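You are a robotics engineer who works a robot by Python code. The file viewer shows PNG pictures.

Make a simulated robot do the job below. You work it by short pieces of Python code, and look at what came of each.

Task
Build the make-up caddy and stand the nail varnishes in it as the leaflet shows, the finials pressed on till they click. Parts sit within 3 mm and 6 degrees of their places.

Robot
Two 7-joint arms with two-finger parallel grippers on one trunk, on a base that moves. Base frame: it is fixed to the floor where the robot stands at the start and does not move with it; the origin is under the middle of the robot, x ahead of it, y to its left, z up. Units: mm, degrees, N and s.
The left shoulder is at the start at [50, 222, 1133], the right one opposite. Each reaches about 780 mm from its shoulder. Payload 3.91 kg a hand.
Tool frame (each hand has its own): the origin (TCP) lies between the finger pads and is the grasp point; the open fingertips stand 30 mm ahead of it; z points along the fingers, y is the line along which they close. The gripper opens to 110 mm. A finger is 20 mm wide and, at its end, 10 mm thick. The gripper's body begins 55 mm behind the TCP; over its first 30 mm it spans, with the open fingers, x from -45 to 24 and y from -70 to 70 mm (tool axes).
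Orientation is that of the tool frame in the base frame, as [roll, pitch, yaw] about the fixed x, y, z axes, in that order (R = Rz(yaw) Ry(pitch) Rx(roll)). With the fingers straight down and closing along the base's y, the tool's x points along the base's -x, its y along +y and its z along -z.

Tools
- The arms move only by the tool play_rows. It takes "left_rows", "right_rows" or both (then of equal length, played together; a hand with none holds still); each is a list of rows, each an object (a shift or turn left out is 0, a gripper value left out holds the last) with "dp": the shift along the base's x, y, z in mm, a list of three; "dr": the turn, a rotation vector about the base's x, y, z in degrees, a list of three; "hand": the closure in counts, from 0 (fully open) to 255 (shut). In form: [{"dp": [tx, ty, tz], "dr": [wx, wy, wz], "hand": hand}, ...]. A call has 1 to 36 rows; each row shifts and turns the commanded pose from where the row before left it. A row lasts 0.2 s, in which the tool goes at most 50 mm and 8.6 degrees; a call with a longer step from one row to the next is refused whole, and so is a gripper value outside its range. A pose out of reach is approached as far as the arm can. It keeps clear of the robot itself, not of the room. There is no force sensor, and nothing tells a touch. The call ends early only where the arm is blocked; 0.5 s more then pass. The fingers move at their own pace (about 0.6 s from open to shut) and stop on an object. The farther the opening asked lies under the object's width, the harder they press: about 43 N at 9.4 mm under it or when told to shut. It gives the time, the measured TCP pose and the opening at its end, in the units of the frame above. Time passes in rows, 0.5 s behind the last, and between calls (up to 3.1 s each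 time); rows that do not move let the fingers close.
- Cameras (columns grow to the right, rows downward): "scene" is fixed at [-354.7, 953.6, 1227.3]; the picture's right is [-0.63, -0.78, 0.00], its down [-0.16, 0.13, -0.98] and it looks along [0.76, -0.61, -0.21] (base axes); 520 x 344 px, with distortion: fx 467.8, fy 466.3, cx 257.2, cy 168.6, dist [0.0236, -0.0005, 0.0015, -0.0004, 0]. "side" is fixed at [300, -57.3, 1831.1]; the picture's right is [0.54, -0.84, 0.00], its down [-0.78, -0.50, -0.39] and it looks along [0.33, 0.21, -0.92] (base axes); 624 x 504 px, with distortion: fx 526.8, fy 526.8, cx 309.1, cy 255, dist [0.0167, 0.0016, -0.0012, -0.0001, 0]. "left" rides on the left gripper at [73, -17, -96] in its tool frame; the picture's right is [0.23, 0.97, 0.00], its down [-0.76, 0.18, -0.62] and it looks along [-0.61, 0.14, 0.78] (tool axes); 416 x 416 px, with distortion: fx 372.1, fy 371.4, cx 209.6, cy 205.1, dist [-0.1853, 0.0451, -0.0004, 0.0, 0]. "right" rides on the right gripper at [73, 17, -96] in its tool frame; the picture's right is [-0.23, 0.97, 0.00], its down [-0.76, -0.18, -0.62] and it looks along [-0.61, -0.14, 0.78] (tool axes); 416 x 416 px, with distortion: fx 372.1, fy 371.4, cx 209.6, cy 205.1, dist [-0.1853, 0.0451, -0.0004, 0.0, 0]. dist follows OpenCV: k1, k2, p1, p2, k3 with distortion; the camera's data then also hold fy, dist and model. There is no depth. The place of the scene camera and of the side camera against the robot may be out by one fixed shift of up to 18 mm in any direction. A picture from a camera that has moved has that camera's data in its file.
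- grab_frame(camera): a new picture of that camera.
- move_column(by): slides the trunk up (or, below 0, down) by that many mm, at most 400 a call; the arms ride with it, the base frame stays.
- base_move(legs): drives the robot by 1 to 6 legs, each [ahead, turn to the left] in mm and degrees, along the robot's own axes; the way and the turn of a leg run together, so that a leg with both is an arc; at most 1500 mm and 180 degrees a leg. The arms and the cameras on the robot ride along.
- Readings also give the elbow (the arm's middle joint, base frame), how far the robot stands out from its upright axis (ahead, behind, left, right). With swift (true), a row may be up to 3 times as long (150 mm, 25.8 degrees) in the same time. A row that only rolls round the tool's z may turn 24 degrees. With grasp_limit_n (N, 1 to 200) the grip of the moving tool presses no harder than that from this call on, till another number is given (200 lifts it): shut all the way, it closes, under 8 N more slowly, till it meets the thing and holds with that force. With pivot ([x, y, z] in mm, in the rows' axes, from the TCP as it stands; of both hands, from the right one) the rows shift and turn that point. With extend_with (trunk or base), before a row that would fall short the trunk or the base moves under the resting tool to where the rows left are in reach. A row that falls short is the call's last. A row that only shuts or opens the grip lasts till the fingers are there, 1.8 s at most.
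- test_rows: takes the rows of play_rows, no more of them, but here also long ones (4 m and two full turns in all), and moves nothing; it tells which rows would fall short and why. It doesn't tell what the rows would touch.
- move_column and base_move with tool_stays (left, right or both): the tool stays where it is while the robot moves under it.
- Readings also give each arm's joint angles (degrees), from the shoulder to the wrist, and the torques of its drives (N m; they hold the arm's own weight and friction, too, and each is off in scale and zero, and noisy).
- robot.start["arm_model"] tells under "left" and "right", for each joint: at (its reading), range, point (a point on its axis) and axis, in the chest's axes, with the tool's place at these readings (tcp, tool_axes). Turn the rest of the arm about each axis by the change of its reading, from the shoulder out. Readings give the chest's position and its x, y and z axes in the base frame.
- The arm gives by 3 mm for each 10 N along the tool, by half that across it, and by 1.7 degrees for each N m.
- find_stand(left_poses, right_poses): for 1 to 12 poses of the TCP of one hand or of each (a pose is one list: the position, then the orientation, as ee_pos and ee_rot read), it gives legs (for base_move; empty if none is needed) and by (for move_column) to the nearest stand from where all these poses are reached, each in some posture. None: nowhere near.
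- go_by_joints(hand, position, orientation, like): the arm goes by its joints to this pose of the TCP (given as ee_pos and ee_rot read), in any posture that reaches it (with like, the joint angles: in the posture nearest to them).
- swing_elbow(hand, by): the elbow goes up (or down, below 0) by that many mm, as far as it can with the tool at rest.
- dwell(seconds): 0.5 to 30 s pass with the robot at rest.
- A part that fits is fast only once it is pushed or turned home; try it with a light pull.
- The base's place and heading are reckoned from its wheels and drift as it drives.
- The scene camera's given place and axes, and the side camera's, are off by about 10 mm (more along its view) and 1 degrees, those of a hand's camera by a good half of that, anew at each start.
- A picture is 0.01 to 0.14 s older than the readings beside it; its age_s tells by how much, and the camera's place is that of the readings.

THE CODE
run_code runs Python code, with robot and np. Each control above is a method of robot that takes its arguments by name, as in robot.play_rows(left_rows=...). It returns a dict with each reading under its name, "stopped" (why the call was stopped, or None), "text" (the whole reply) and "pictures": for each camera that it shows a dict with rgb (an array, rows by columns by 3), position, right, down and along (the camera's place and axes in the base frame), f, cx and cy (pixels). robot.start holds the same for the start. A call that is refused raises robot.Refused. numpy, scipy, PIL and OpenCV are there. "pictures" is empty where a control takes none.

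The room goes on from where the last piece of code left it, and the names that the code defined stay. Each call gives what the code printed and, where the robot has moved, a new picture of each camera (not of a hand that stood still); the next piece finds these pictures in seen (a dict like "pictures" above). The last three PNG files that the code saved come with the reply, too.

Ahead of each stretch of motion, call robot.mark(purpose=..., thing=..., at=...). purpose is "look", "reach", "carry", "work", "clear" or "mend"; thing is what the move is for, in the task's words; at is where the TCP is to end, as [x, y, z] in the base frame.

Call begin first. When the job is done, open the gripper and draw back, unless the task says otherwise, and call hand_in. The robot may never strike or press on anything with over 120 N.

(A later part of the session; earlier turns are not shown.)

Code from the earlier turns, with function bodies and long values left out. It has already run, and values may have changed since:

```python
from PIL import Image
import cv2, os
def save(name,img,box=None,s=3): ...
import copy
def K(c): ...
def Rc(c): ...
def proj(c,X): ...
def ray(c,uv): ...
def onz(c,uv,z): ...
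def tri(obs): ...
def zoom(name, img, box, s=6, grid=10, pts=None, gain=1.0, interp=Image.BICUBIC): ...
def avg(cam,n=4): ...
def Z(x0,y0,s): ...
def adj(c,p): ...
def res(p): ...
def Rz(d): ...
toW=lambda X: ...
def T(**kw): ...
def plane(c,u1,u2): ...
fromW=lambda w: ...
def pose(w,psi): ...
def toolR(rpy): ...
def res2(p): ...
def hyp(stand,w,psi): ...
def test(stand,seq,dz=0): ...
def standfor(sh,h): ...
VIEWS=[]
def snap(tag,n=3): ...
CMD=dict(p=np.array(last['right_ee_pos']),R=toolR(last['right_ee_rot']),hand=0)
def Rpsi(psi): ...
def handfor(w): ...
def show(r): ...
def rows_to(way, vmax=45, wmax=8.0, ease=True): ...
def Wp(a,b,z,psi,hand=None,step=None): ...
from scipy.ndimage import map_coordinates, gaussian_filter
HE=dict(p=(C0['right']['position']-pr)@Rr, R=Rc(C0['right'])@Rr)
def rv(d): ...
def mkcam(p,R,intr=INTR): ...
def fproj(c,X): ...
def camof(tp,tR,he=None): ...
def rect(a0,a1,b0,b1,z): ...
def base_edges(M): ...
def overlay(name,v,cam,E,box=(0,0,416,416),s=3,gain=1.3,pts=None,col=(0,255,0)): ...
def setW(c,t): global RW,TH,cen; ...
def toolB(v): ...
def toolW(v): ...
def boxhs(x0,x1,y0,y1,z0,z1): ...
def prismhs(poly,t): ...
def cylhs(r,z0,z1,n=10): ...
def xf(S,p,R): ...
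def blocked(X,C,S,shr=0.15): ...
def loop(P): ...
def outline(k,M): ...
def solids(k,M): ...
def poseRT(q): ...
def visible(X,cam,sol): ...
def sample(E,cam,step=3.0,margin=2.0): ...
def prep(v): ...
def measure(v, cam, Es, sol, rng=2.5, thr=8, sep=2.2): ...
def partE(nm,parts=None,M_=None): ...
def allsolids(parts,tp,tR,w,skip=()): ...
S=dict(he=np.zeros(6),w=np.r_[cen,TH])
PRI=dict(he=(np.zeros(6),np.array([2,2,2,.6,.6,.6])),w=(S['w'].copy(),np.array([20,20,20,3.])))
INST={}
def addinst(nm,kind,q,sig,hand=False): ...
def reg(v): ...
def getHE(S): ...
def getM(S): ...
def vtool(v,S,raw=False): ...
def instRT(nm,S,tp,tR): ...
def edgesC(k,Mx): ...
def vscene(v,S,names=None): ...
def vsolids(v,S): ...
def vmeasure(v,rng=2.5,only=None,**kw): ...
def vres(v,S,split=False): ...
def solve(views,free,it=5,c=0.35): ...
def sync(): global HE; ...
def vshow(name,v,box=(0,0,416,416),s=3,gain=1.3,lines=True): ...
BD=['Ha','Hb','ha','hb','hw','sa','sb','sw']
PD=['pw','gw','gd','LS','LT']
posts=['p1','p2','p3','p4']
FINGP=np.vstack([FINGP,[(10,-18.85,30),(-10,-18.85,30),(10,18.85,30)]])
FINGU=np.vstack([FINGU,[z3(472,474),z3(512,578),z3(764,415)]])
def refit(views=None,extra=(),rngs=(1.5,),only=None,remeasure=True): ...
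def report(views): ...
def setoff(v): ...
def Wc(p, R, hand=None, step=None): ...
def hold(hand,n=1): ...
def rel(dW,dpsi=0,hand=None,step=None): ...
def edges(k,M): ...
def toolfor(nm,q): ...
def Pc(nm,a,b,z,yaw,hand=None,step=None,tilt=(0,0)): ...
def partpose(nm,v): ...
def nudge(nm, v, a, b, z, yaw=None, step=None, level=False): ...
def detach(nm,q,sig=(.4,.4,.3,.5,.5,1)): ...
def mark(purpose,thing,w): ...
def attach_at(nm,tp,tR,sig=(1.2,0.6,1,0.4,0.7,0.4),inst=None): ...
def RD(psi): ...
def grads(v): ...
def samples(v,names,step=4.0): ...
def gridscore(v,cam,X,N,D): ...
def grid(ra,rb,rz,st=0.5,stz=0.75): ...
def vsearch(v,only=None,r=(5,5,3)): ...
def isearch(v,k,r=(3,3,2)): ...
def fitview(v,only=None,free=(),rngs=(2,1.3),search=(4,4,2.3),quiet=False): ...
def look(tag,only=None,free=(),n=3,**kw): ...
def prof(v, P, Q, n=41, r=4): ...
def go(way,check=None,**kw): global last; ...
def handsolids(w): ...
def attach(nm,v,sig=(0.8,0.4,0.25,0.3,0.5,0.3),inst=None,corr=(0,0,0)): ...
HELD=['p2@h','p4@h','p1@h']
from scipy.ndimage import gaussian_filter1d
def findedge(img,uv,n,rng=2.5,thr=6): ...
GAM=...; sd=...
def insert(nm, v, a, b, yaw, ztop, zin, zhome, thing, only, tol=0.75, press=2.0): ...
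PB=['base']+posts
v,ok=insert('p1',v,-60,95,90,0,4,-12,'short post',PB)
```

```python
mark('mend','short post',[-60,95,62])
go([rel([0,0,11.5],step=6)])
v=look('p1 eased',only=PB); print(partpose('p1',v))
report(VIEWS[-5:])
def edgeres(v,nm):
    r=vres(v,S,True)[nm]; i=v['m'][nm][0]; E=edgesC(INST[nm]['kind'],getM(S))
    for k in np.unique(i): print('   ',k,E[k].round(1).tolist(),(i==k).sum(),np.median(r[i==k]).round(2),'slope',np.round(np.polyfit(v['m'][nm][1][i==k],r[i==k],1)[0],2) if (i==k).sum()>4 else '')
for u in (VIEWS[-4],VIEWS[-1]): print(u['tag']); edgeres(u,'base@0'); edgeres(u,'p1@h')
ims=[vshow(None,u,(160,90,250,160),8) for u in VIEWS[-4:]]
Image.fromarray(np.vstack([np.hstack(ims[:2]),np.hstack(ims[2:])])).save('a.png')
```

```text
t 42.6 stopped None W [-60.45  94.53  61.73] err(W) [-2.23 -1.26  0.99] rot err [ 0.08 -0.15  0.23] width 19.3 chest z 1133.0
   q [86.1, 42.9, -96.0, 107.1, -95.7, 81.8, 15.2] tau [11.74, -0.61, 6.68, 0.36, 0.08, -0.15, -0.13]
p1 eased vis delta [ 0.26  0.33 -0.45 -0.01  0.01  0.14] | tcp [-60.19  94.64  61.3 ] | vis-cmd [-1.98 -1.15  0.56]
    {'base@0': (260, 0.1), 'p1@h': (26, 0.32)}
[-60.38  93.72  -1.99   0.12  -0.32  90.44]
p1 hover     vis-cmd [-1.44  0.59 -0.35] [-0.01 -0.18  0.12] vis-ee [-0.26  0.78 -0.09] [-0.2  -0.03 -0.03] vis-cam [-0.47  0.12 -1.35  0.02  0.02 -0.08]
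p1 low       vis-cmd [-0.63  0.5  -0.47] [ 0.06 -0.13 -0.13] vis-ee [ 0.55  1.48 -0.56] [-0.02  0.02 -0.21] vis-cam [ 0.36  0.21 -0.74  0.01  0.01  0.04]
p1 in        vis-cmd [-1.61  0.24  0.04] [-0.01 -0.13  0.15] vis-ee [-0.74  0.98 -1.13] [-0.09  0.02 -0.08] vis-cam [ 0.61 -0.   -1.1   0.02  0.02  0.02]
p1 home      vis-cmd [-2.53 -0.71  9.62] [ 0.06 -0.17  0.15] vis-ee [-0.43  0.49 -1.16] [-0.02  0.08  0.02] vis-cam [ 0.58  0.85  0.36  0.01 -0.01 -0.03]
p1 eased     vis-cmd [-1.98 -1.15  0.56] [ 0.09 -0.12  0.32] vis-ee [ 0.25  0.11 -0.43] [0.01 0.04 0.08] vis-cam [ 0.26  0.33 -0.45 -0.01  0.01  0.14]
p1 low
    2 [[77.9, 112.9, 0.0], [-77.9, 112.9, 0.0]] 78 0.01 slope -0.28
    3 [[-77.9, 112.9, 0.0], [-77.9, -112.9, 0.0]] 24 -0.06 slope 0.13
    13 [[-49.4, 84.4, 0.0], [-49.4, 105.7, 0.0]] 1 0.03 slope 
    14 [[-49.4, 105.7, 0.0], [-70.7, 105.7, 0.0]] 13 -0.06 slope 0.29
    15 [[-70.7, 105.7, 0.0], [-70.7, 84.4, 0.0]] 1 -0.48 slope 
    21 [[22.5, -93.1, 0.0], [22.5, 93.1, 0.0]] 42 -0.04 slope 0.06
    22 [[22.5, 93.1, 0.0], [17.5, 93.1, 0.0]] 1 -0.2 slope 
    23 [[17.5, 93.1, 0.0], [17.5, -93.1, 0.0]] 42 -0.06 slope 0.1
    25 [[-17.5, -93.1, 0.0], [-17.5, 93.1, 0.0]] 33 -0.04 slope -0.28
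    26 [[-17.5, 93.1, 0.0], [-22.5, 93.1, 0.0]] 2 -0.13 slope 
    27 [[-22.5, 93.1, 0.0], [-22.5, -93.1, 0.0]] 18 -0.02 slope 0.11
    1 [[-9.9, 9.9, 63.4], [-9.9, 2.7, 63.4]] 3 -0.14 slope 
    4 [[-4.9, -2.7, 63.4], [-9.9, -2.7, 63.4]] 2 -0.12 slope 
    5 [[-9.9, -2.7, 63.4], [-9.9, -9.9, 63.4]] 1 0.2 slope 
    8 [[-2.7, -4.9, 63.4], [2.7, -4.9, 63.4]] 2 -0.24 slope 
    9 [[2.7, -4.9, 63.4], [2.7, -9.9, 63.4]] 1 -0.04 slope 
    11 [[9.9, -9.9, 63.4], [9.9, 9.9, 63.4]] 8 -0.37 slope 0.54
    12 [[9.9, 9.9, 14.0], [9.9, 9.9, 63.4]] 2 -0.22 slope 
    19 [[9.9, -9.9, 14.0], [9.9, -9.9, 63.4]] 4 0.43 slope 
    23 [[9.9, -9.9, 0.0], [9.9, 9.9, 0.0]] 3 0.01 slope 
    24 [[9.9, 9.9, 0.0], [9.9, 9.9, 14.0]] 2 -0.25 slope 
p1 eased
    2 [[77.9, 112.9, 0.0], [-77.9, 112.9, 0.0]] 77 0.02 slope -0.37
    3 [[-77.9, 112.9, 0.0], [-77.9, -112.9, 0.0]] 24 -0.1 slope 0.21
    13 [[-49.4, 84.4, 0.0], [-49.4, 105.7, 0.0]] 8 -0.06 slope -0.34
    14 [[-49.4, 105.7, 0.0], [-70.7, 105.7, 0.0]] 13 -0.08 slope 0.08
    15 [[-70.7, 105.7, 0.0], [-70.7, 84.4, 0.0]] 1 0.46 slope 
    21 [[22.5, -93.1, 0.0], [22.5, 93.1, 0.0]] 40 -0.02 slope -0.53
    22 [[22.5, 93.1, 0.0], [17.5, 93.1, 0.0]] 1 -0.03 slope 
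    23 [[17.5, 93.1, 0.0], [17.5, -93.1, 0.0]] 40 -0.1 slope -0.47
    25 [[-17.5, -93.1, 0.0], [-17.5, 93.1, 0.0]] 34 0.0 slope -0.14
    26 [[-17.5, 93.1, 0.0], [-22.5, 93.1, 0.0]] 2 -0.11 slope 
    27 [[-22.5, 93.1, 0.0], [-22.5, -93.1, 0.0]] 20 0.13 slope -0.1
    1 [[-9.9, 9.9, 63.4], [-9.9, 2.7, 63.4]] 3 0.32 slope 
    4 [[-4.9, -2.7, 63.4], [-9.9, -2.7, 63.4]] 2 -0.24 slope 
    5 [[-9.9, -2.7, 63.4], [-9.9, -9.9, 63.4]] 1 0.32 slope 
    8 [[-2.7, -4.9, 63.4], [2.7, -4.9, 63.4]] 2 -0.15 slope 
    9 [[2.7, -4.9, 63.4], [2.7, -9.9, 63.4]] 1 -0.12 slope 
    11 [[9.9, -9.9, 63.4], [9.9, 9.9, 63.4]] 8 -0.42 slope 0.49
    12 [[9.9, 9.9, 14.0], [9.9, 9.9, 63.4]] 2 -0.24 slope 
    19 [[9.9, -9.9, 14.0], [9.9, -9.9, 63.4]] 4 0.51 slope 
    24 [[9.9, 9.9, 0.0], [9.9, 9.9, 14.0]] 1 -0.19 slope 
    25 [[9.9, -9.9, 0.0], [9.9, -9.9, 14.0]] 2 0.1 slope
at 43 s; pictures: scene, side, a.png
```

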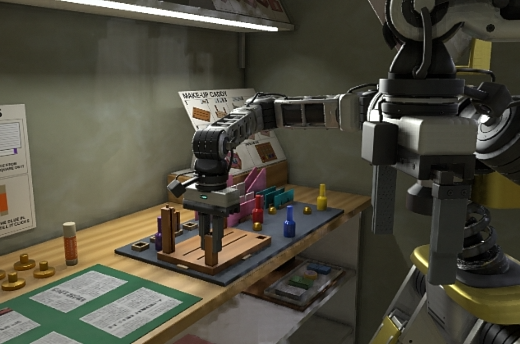

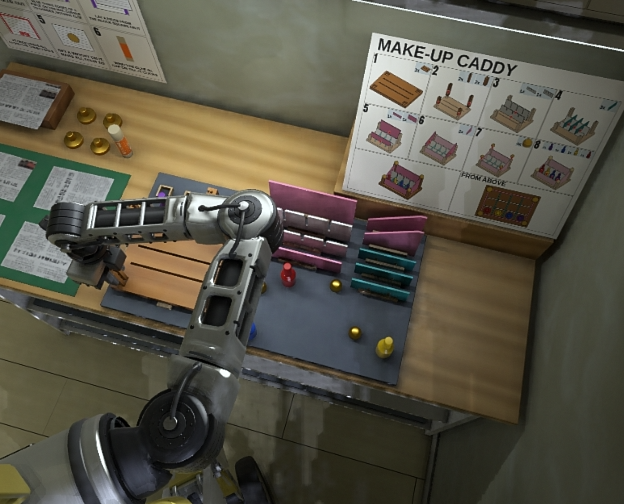

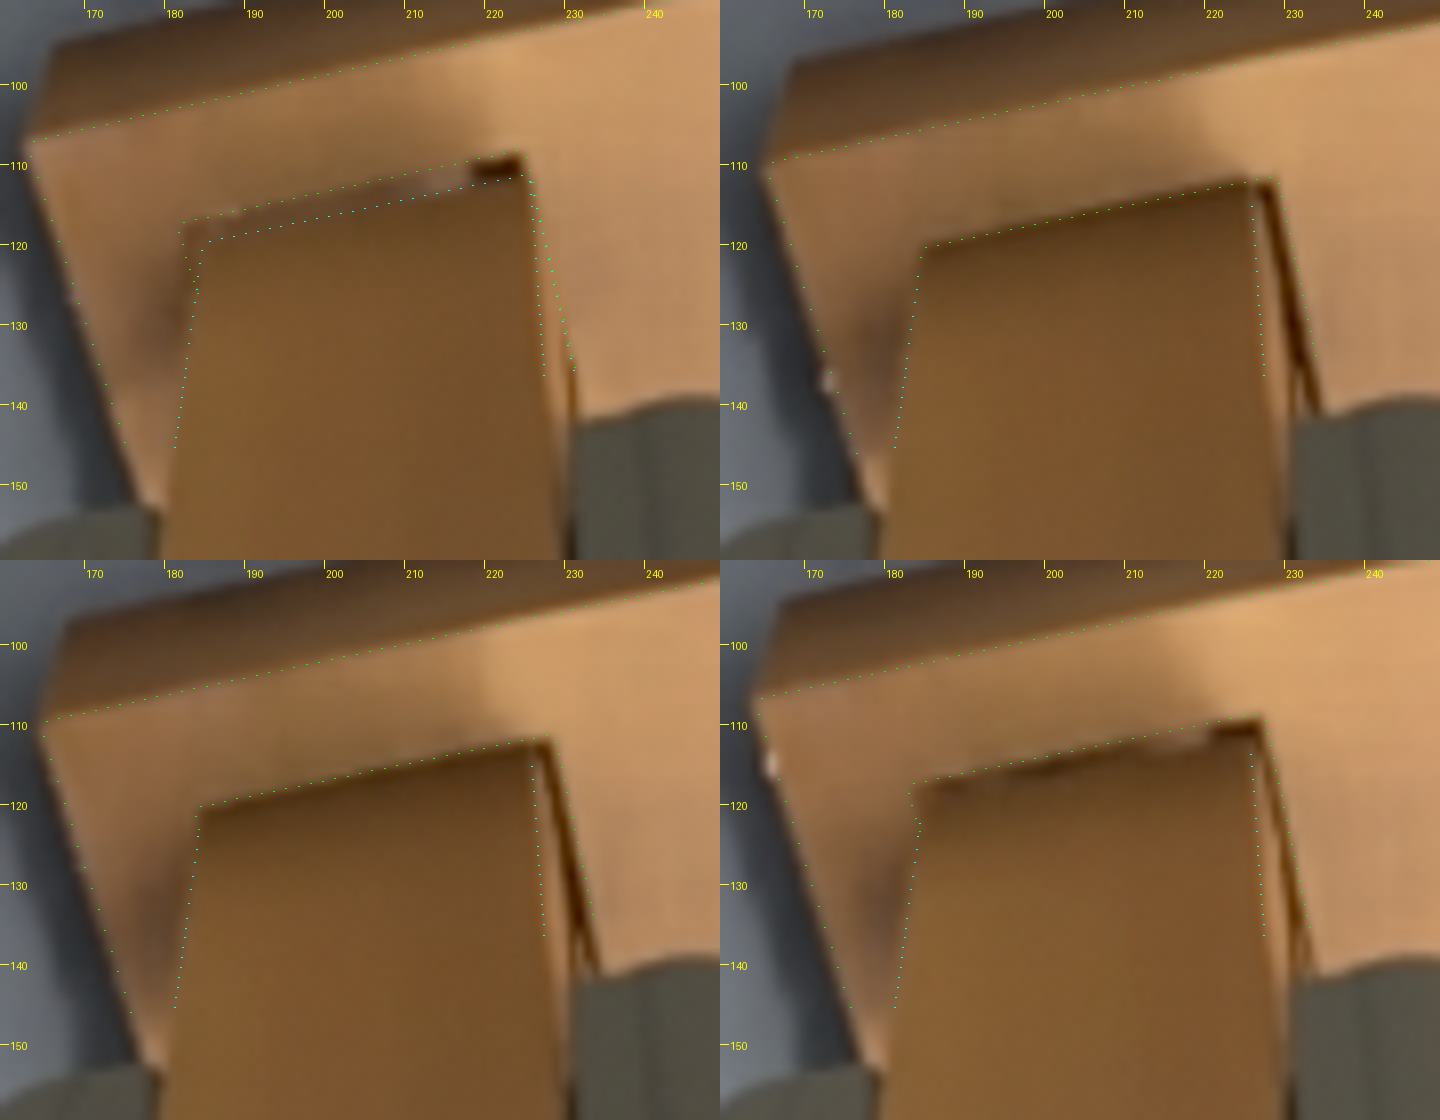

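```python
def zprof(u,P,Q,zs):
    tp,tR,cam,_=vscene(u,S,[]); t=np.linspace(0,1,25)[:,None]; out=[]
    for z in zs:
        X=np.array(P,float)+t*(np.array(Q,float)-P); X[:,2]=z; uv=fproj(cam,X)
        out.append([map_coordinates((prep(u)[...,c]/255)**2.2,[uv[:,1],uv[:,0]],order=3).mean() for c in range(3)])
    return np.array(out)
tags={u['tag']:u for u in VIEWS}
zs=np.arange(-8,-24,-0.25)
for tg,P,Q in (('at p1',(78,30,0),(78,50,0)),('at p1',(78,95,0),(78,110,0)),('p1 lifted',(78,30,0),(78,50,0)),('p4 low',(78,-30,0),(78,-100,0)),('p1 hover',(-65,113,0),(-25,113,0)),('way1',(-78,30,0),(-78,100,0))):
    pf=zprof(tags[tg],P,Q,zs); g=np.linalg.norm(np.gradient(pf,axis=0),axis=1); print(tg,'plate bottom at',zs[g.argmax()])
zs=np.arange(-4,-18,-0.25)
for tg,P,Q in (('way3',(70.65,90,0),(70.65,100,0)),('way2',(70.65,90,0),(70.65,100,0)),('p4 left',(-70.65,92,0),(-70.65,100,0))):
    pf=zprof(tags[tg],P,Q,zs); g=np.linalg.norm(np.gradient(pf,axis=0),axis=1); print(tg,'socket floor at',zs[g.argmax()],(pf[::4,1]*100).round(1))
```

```text
at p1 plate bottom at -15.75
at p1 plate bottom at -15.5
p1 lifted plate bottom at -15.5
p4 low plate bottom at -15.75
p1 hover plate bottom at -15.75
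way1 plate bottom at -15.0
way3 socket floor at -13.25 [0.5 0.5 0.5 0.5 0.5 0.4 0.4 0.7 1.5 2.7 4.1 5.2 6.  6.9]
way2 socket floor at -12.0 [ 0.4  0.4  0.4  0.3  0.2  0.2  0.5  1.8  4.2  6.5  7.8  8.6  9.4 10.1]
p4 left socket floor at -10.0 [ 2.8  2.7  2.5  2.4  2.4  3.3  5.5  7.9 10.1 12.2 13.8 15.2 16.7 18.4]
at 43 s; pictures: none, as the robot has not moved
```

```python
dz=1.9; ZM=-15.8
S['T'][0]=15.8
for k in INST:
    kind=INST[k]['kind']
    if kind=='base': continue
    if INST[k]['hand']:
        S[k][2]-=dz; PRI[k][0][2]-=dz
    else:
        S[k][2]+=dz; PRI[k][0][2]+=dz
for k in('LS','LT','wF','wB','kF','kB','tH','s0','s1','nz','tn'): S[k][0]-=dz; PRI[k][0][0]-=dz
STATIC=[boxhs(155-16,155+16,b-16,b+16,ZM,ZM+10.5) for b in(90,32,-26,-84)]
STATIC+=[boxhs(a-9,a+9,-229-42,-229+42,ZM,ZM+13) for a in(76.8,112.3,144.3,189.3)]+[boxhs(a-9,a+9,-401-42,-401+42,ZM,ZM+13) for a in(53,85.5,117.7,154,189.6)]
S['p1@h'][:]=[-0.35,-0.1,60.1,-179.8,-0.1,0]; PRI['p1@h']=(S['p1@h'].copy(),np.array([1,1,.3,.3,.5,.3]))
S['p2@h'][0]+=0.7; S['p4@h'][0]+=0.9; S['p4@h'][2]=109.3
for k in('p2@h','p4@h'): PRI[k][0][:3]=S[k][:3]; PRI[k][1][:3]=[1.5,1,.5]
for u in VIEWS:
    if u['tag'] in('p1 in','p1 home','p1 eased'): u['skip']=('p1',)
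sd=refit(extra=BD+PD+[p+'@0' for p in posts]+HELD+['p2@s','p4@s'],only=PB,rngs=(1.5,1.3))
allr=np.concatenate([vres(u,S) for u in VIEWS])
print(len(allr),np.median(np.abs(allr)),np.mean(np.minimum(allr**2,.25))**.5,HE['p'],S['he'][3:]); print({k:S[k].round(2).tolist() for k in HELD+PD+BD+['p2@s','p4@s']})
for u in VIEWS:
    for nm,k in u['inst'].items():
        if INST[k]['hand'] and 'lifted' not in u['tag']: print(u['tag'],partpose(nm,u))
```

```text
9556 0.08320363061286323 0.14664309451478788 [ 82.24  20.3  -98.09] [ 0.15 -0.33  0.04]
{'p2@h': [0.84, 1.03, 108.81, 180.27, 0.02, 179.5], 'p4@h': [1.42, 0.74, 109.26, 179.77, 0.25, 89.79], 'p1@h': [-0.37, 0.01, 60.16, -179.8, -0.11, 0.03], 'pw': [9.89], 'gw': [2.65], 'gd': [5.04], 'LS': [61.55], 'LT': [111.58], 'Ha': [77.85], 'Hb': [112.9], 'ha': [60.01], 'hb': [95.09], 'hw': [10.65], 'sa': [20.01], 'sb': [93.12], 'sw': [2.5], 'p2@s': [59.84, 94.97, -9.96, -0.1, -0.15, -0.01], 'p4@s': [60.09, -95.26, -9.95, -0.35, 0.22, -89.88]}
p2 hover [58.62 95.18  6.91  0.39  0.37  0.05]
p2 low [59.89 95.53  3.36  0.26  0.32  0.06]
p2 in [59.46 94.91 -2.51  0.3   0.29  0.03]
p2 home [ 59.5   95.13 -10.27   0.22   0.22   0.03]
p4 hover [ 64.51 -95.39   8.47  -0.41  -0.03 -89.69]
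p4 low [ 59.72 -95.28   4.43  -0.41  -0.11 -90.1 ]
p4 in [ 60.25 -95.27  -2.65  -0.51  -0.04 -89.92]
p4 home [ 60.24 -95.44 -10.64  -0.37  -0.05 -89.94]
p1 hover [-61.04  97.35   6.82  -0.03  -0.59  89.83]
p1 low [-58.91  96.29   4.65   0.03  -0.67  89.66]
p1 in [-60.64  95.97  -0.52   0.03  -0.59  90.18]
p1 home [-60.54  95.43  -1.45  -0.02  -0.66  90.18]
p1 eased [-60.04  95.02   0.97   0.04  -0.69  90.34]
at 43 s; pictures: none, as the robot has not moved
```

```python
def enter(nm,v,a,b,yaw,ztop,zin,only,trim=True):
    q=partpose(nm,v); way=[]
    if trim and max(abs(q[0]-a),abs(q[1]-b))>0.2: way.append(nudge(nm,v,a,b,min(q[2],ztop+2)-0.3,yaw))
    way.append(nudge(nm,v,a,b,ztop-zin,yaw,step=3))
    go(way); v=look(nm+' in',only=only,search=(3,3,5),quiet=True); q=partpose(nm,v); ok=q[2]<ztop-zin+1.5; print('in' if ok else 'NOT IN',q)
    return v,ok
def home(nm,v,a,b,yaw,zhome,thing,only,press=2.0,step=4):
    setoff(v); mark('work',thing,toolfor(nm,[a,b,zhome,0,0,yaw])[0])
    go([nudge(nm,v,a,b,zhome-press,step=step)])
    v=look(nm+' home',only=only,search=(3,3,4),quiet=True); print('home',partpose(nm,v)); return v
mark('carry','short post',[-60,95,50])
v,ok=enter('p1',v,-60,95,None,0,4,PB)
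if ok: v=home('p1',v,-60,95,90,-10,'short post',PB)
vshow('a.png',v,(150,80,290,260),5)
```

```text
t 43.2 stopped None W [-60.41  95.3   57.48] err(W) [-2.36 -0.58  1.96] rot err [ 0.08 -0.15  0.13] width 19.3 chest z 1133.1
   q [85.6, 42.8, -96.3, 106.9, -96.2, 81.4, 15.2] tau [12.06, -0.9, 6.56, 0.17, 0.05, -0.06, -0.08]
in [-60.11  94.7   -4.     0.08  -0.56  90.3 ]
t 44.1 stopped None W [-60.66  95.8   49.58] err(W) [-2.71 -0.37  2.06] rot err [ 0.08 -0.15  0.13] width 19.3 chest z 1133.2
   q [84.8, 42.5, -96.7, 106.5, -97.1, 80.7, 15.2] tau [11.57, -1.66, 6.05, 0.04, 0.15, -0.12, -0.15]
home [-60.44  95.19 -11.2    0.06  -0.63  90.32]
at 44 s; pictures: scene, right, side, a.png
```

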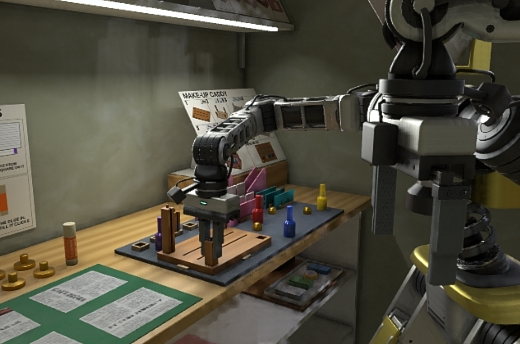

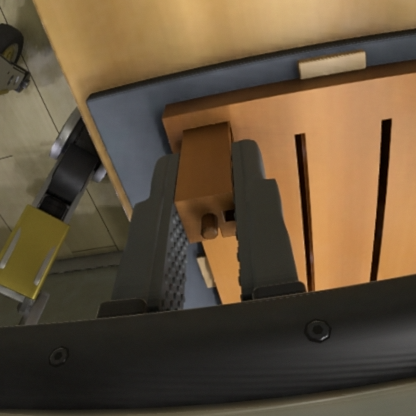

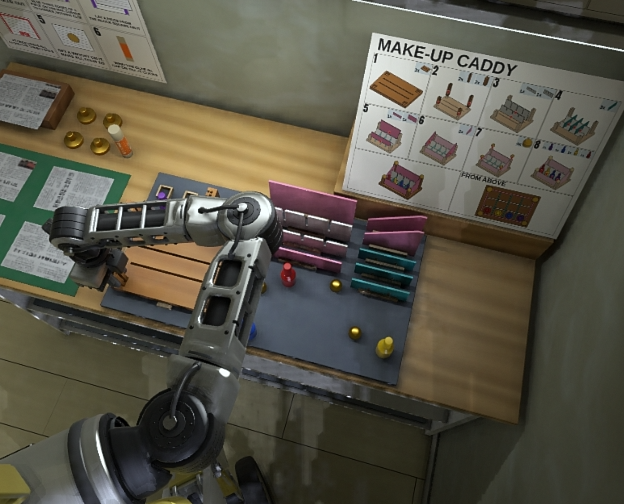

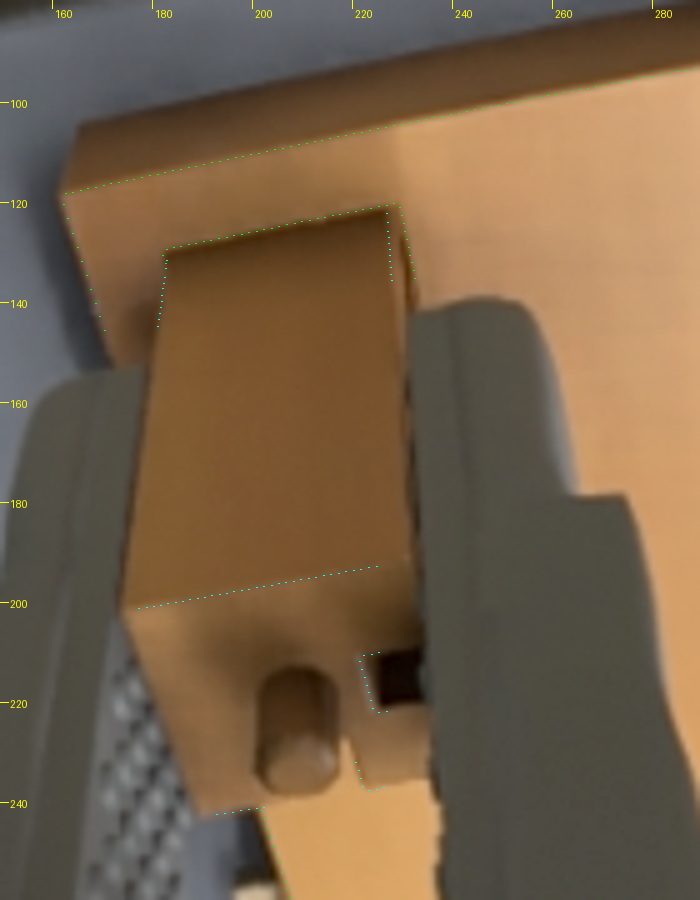

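```python
def release(nm,q,thing,open_w,up,only,relief=1.5):
    mark('clear',thing,toW(CMD['p'])+[0,0,up])
    go([rel([0,0,relief]),rel([0,0,relief],hand=handfor(open_w)),rel([0,0,relief]),rel([0,0,up],step=27)])
    k=detach(nm,q); v=look(nm+' left',only=only,free=[k]); print(nm,'stands at',S[k]); return v
v=release('p1',[-60,95,-10.2,0,0,90],'short post',38,50,PB)
mark('reach','short post',[155,-26,45])
go([Wc([15,15,112],-52,step=40),Wc([145,-25,100],-4,step=40),Wc([155.1,-26.1,85],0),Wc([155.1,-26.1,45.5],0,step=20)])
v=look('at p3',only=PB); report([v])
vshow('a.png',v,s=3)
```

```text
t 45.7 stopped None W [-60.69  96.34  97.98] err(W) [-2.74  0.16  0.46] rot err [ 0.08 -0.15  0.13] width 38.3 chest z 1133.1
   q [89.4, 43.1, -93.2, 108.0, -91.9, 86.1, 15.3] tau [12.65, -1.08, 6.83, -0.36, 0.18, 0.03, -0.13]
p1 left vis delta [-1.6  -0.81 -0.08 -0.01  0.03  0.13] | tcp [-60.9   95.6   97.58] | vis-cmd [-2.95 -0.58  0.06]
    {'base@0': (277, 0.1), 'p1@s': (48, 0.13), 'p2@s': (3, 0.09)}
p1 stands at [-60.07  95.24 -10.28   0.13   0.33  90.43]
t 49.0 stopped None W [155.11 -24.74  44.58] err(W) [-2.18 -0.15 -0.28] rot err [ 0.06 -0.18  0.27] width 38.3 chest z 1135.5
   q [82.3, 55.8, -92.9, 73.3, -91.5, 79.9, -121.5] tau [12.58, 0.61, 6.43, 0.19, 0.11, -0.1, -0.13]
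at p3 vis delta [ 0.18  0.28 -1.36  0.01 -0.01  0.  ] | tcp [155.56 -24.57  45.03] | vis-cmd [-1.73  0.01  0.17]
    {'base@0': (10, 0.05), 'p3@0': (148, 0.16)}
at p3        vis-cmd [-1.73  0.01  0.17] [-0.03 -0.19  0.19] vis-ee [0.45 0.16 0.46] [-0.08 -0.01 -0.08] vis-cam [ 0.18  0.28 -1.36  0.01 -0.01  0.  ]
at 49 s; pictures: scene, right, side, a.png
```

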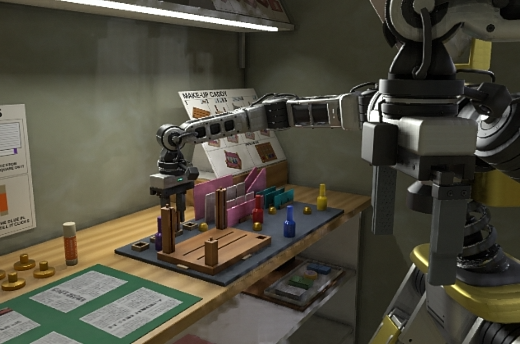

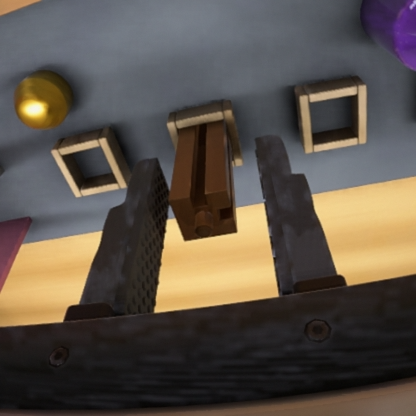

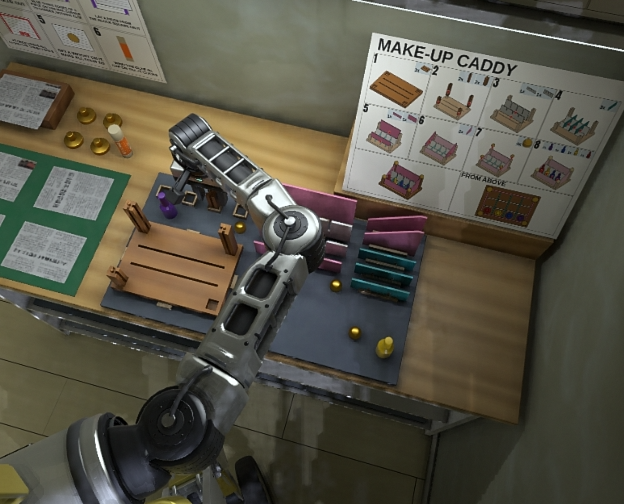

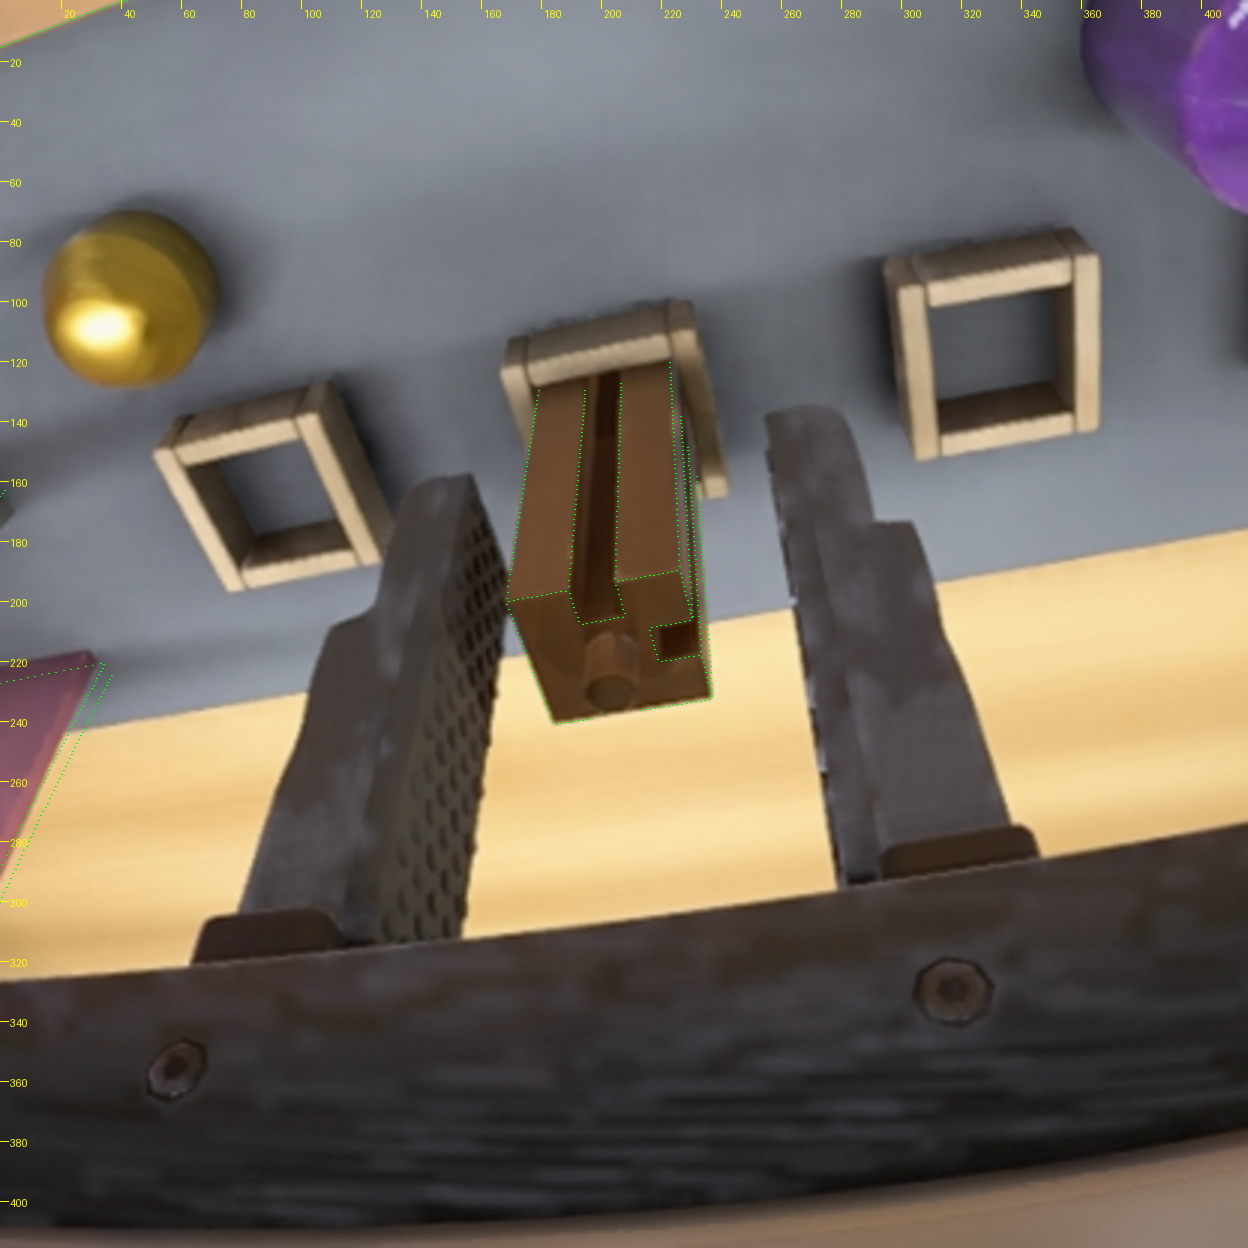

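```python
YC=0.5
def grip(nm,v,corr,hand,sig=(0.8,0.7,0.25,0.3,0.4,0.3),**kw):
    corr=np.array(corr,float); way=[]
    if np.linalg.norm(corr)>0.6: way=[rel(corr)]
    else: corr=corr*0
    go(way+[rel(corr,hand=hand)],**kw); return attach(nm,v,sig,corr=corr)
setoff(v)
grip('p3',v,[0,-1.9,0],handfor(8))
mark('carry','short post',[-60,-95,50])
go([rel([0,0,20],step=20),rel([-12,0,36])])
v=look('p3 lifted',only=PB,free=['p3@h']); print(S['p3@h'])
vshow('b.png',v,(140,80,290,260),5)
setoff(v)
go([Pc('p3',55,-25,22,-90-32,step=35),Pc('p3',-48,-82,18,-90-82,step=35),Pc('p3',-60,-95,4,-180,step=16)])
v=look('p3 hover',only=PB); print('post at',partpose('p3',v))
vshow('a.png',v,s=3)
```

```text
t 49.6 stopped None W [155.6  -27.65  44.88] err(W) [-1.69 -1.16  0.02] rot err [ 0.06 -0.18  0.27] width 19.5 chest z 1135.5
   q [82.3, 56.2, -92.9, 73.5, -91.5, 79.8, -121.6] tau [12.46, 0.91, 6.2, -0.2, 0.16, 0.0, -0.04]
seen in hand [  0.64   0.4   60.81 179.84   0.01 -90.08]
t 50.4 stopped None W [143.13 -27.95  80.08] err(W) [-2.15 -1.46 -0.78] rot err [ 0.06 -0.18  0.17] width 19.4 chest z 1135.5
   q [85.9, 58.6, -91.5, 79.2, -91.2, 84.5, -118.5] tau [12.33, -1.28, 6.43, -0.41, 0.22, 0.08, -0.09]
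p3 lifted vis delta [ 1.45 -0.07  0.15 -0.   -0.02  0.03] | tcp [143.19 -28.15  81.26] | vis-cmd [-2.1  -1.66  0.4 ]
    {'base@0': (37, 0.07), 'p3@h': (93, 0.19), 'p4@s': (18, 0.12)}
[  0.98   0.47  60.85 179.83  -0.15 -90.08]
t 53.5 stopped None W [-61.07 -95.36  64.28] err(W) [-2.86 -1.22 -0.17] rot err [ 0.2  -0.04 -0.06] width 19.4 chest z 1131.3
   q [83.4, 82.6, -95.6, 133.5, -98.7, 81.8, 2.5] tau [6.42, -0.18, 5.01, 0.65, 0.17, -0.09, -0.18]
p3 hover vis delta [-0.1  -0.67  0.07 -0.01 -0.    0.08] | tcp [-59.89 -95.83  64.21] | vis-cmd [-1.69 -1.69 -0.24]
    {'base@0': (246, 0.11), 'p3@h': (77, 0.19)}
post at [-59.85 -94.8    3.36  -0.22  -0.26 179.86]
at 53 s; pictures: scene, right, side, b.png, a.png
```

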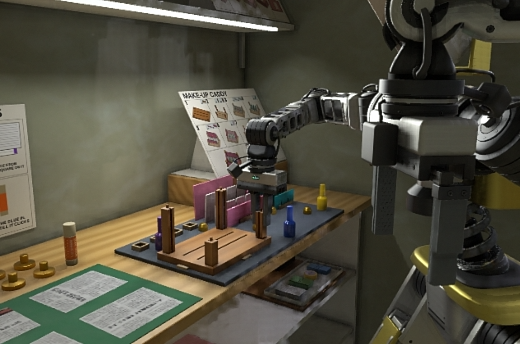

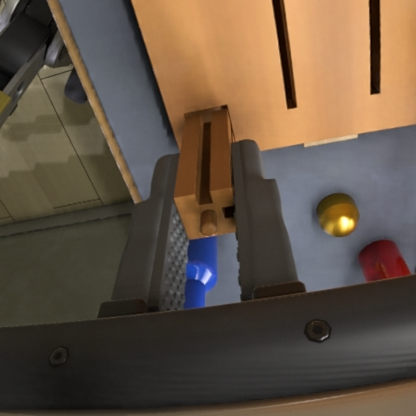

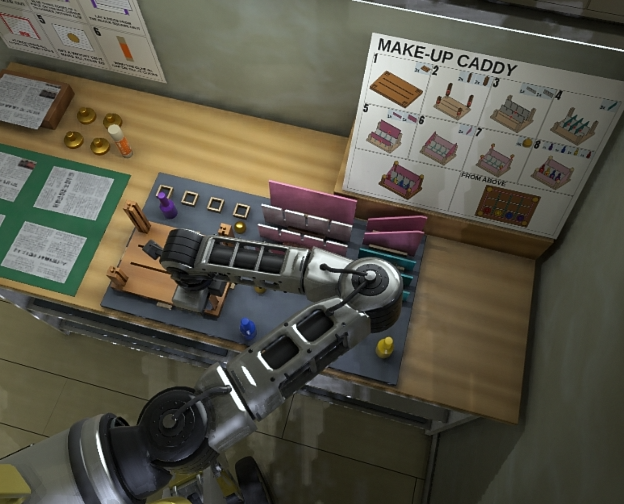

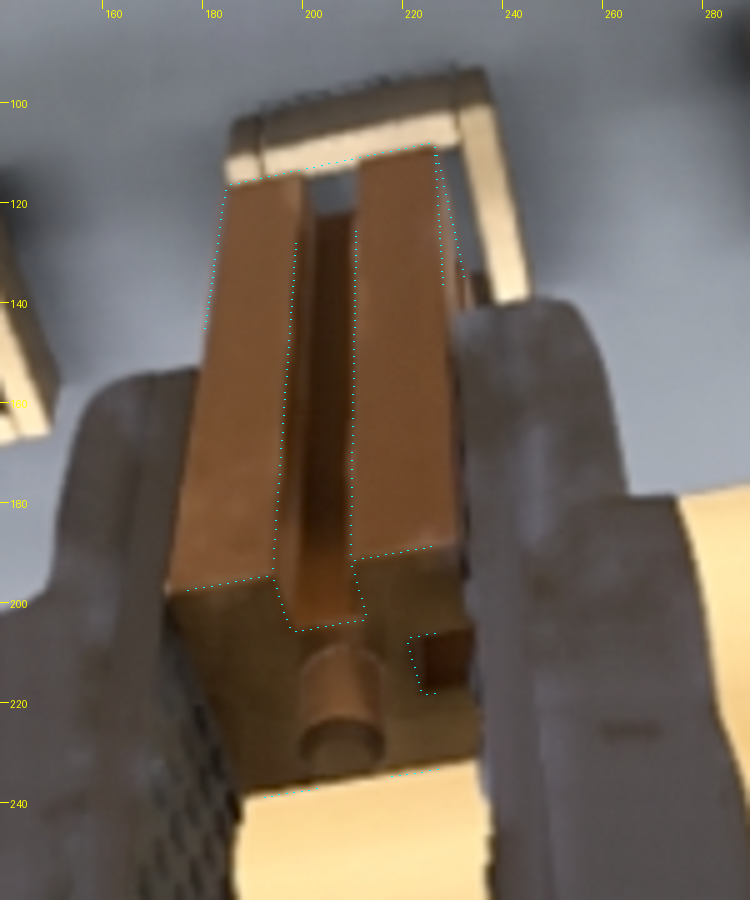

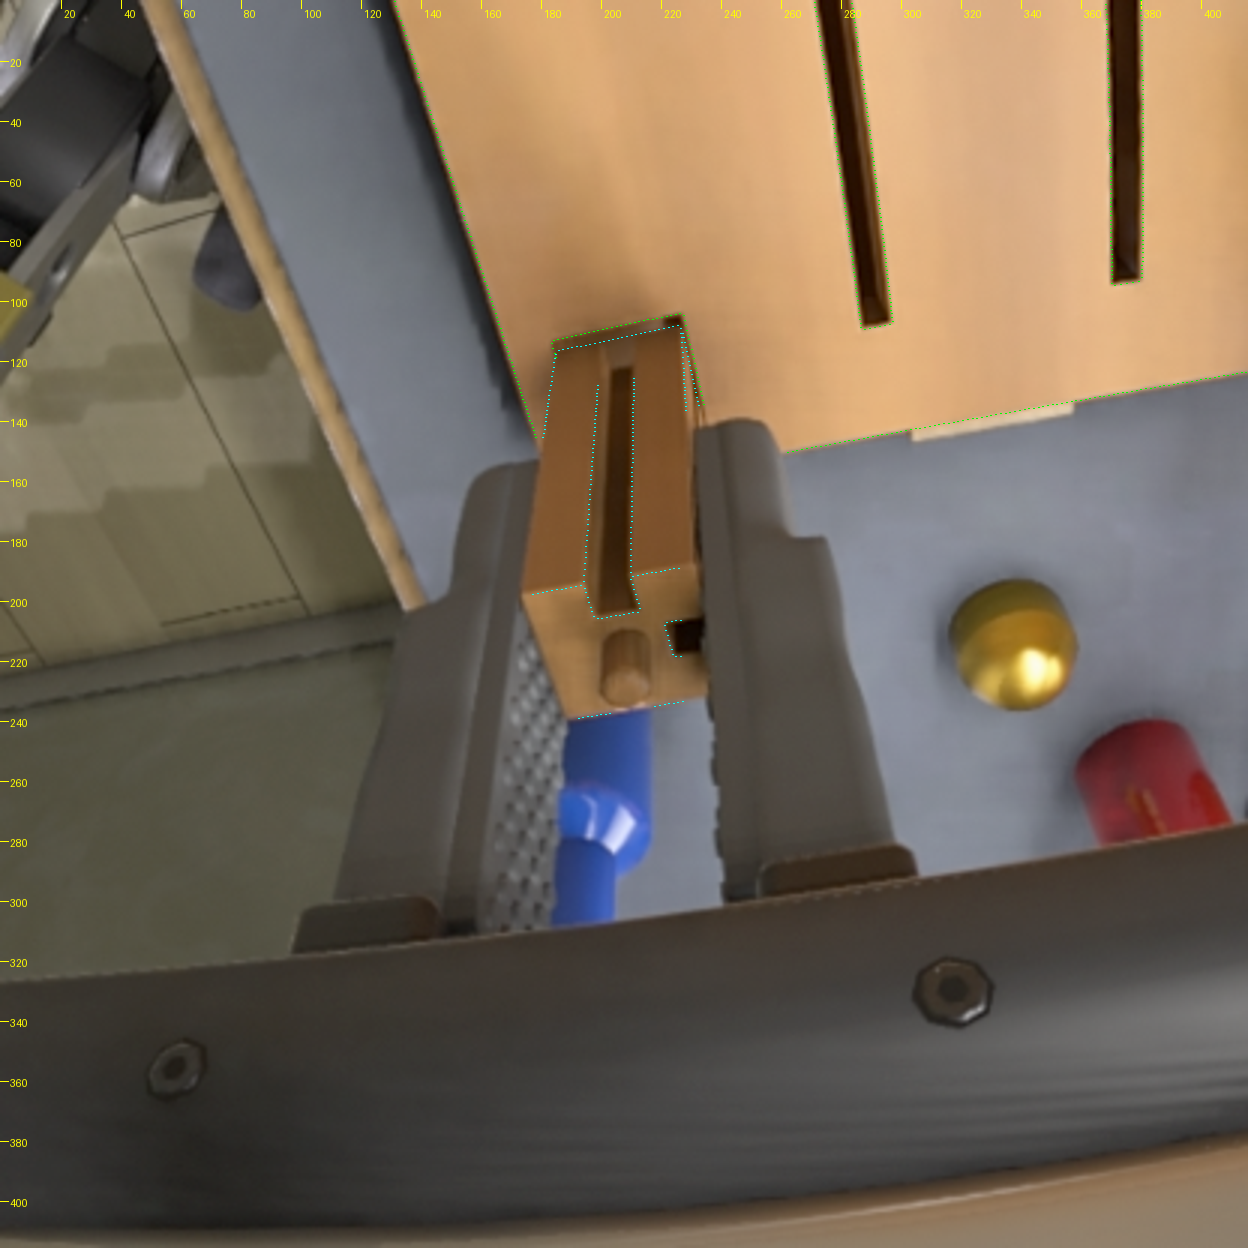

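```python
v,ok=enter('p3',v,-60,-95,None,0,4,PB,trim=False)
if ok:
    v=home('p3',v,-60,-95,-180,-10.3,'short post',PB,press=2.3)
    assert partpose('p3',v)[2]<-9.3
    v=release('p3',[-60,-95,-10.2,0,0,-180],'short post',38,60,PB)
vshow('a.png',v,s=3)
```

```text
t 54.2 stopped None W [-60.06 -95.81  59.88] err(W) [-1.7  -1.47  2.78] rot err [ 0.3  -0.04 -0.06] width 19.4 chest z 1131.5
   q [82.7, 82.4, -96.0, 133.3, -99.5, 81.0, 2.4] tau [4.11, -1.43, 3.46, 0.36, -0.07, -0.52, -0.08]
NOT IN [-59.88 -94.76  -1.09  -0.08  -0.18 179.93]
at 54 s; pictures: scene, right, side, a.png
```

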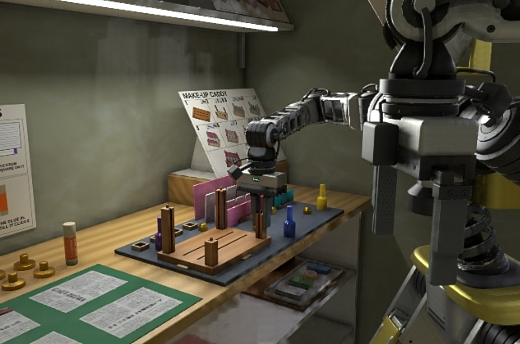

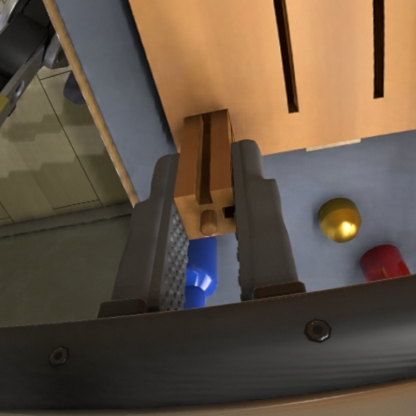

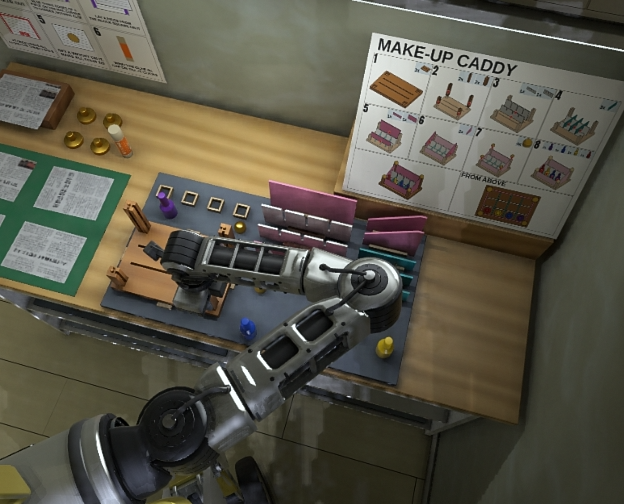

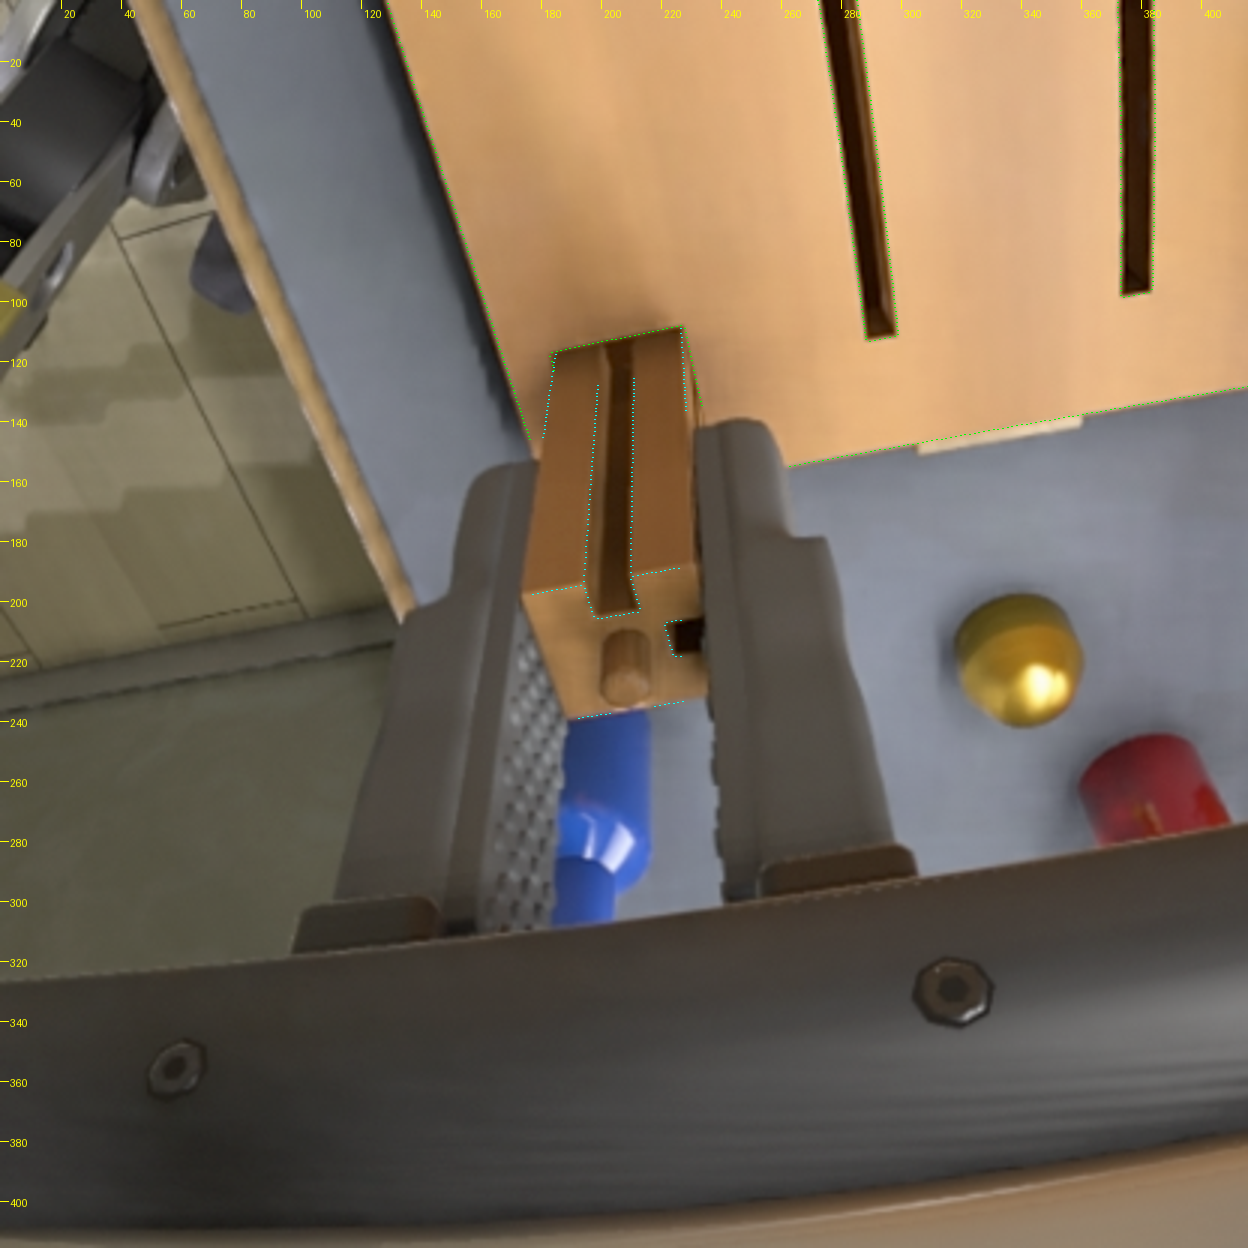

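```python
S['p3@h'][2]-=0.85; S['p3@h'][0]+=0.38; print(partpose('p3',v))
mark('mend','short post',[-60,-95,50])
go([rel([0,0,4.0]),rel([-0.1,-0.7,4.0])])
v=look('p3 eased',only=PB,quiet=True); print(partpose('p3',v))
vshow('a.png',v,(160,90,250,160),10)
```

```text
[-59.88 -94.37  -0.24  -0.08  -0.18 179.93]
t 54.9 stopped None W [-59.21 -96.73  60.98] err(W) [-0.76 -1.69 -0.12] rot err [0.2  0.06 0.14] width 19.4 chest z 1131.3
   q [82.8, 82.7, -95.7, 133.3, -99.1, 81.3, 2.1] tau [7.1, -0.2, 5.45, 0.75, 0.15, 0.02, -0.1]
[-59.31 -95.37   1.14  -0.2   -0.3  180.  ]
at 55 s; pictures: scene, side, a.png
```

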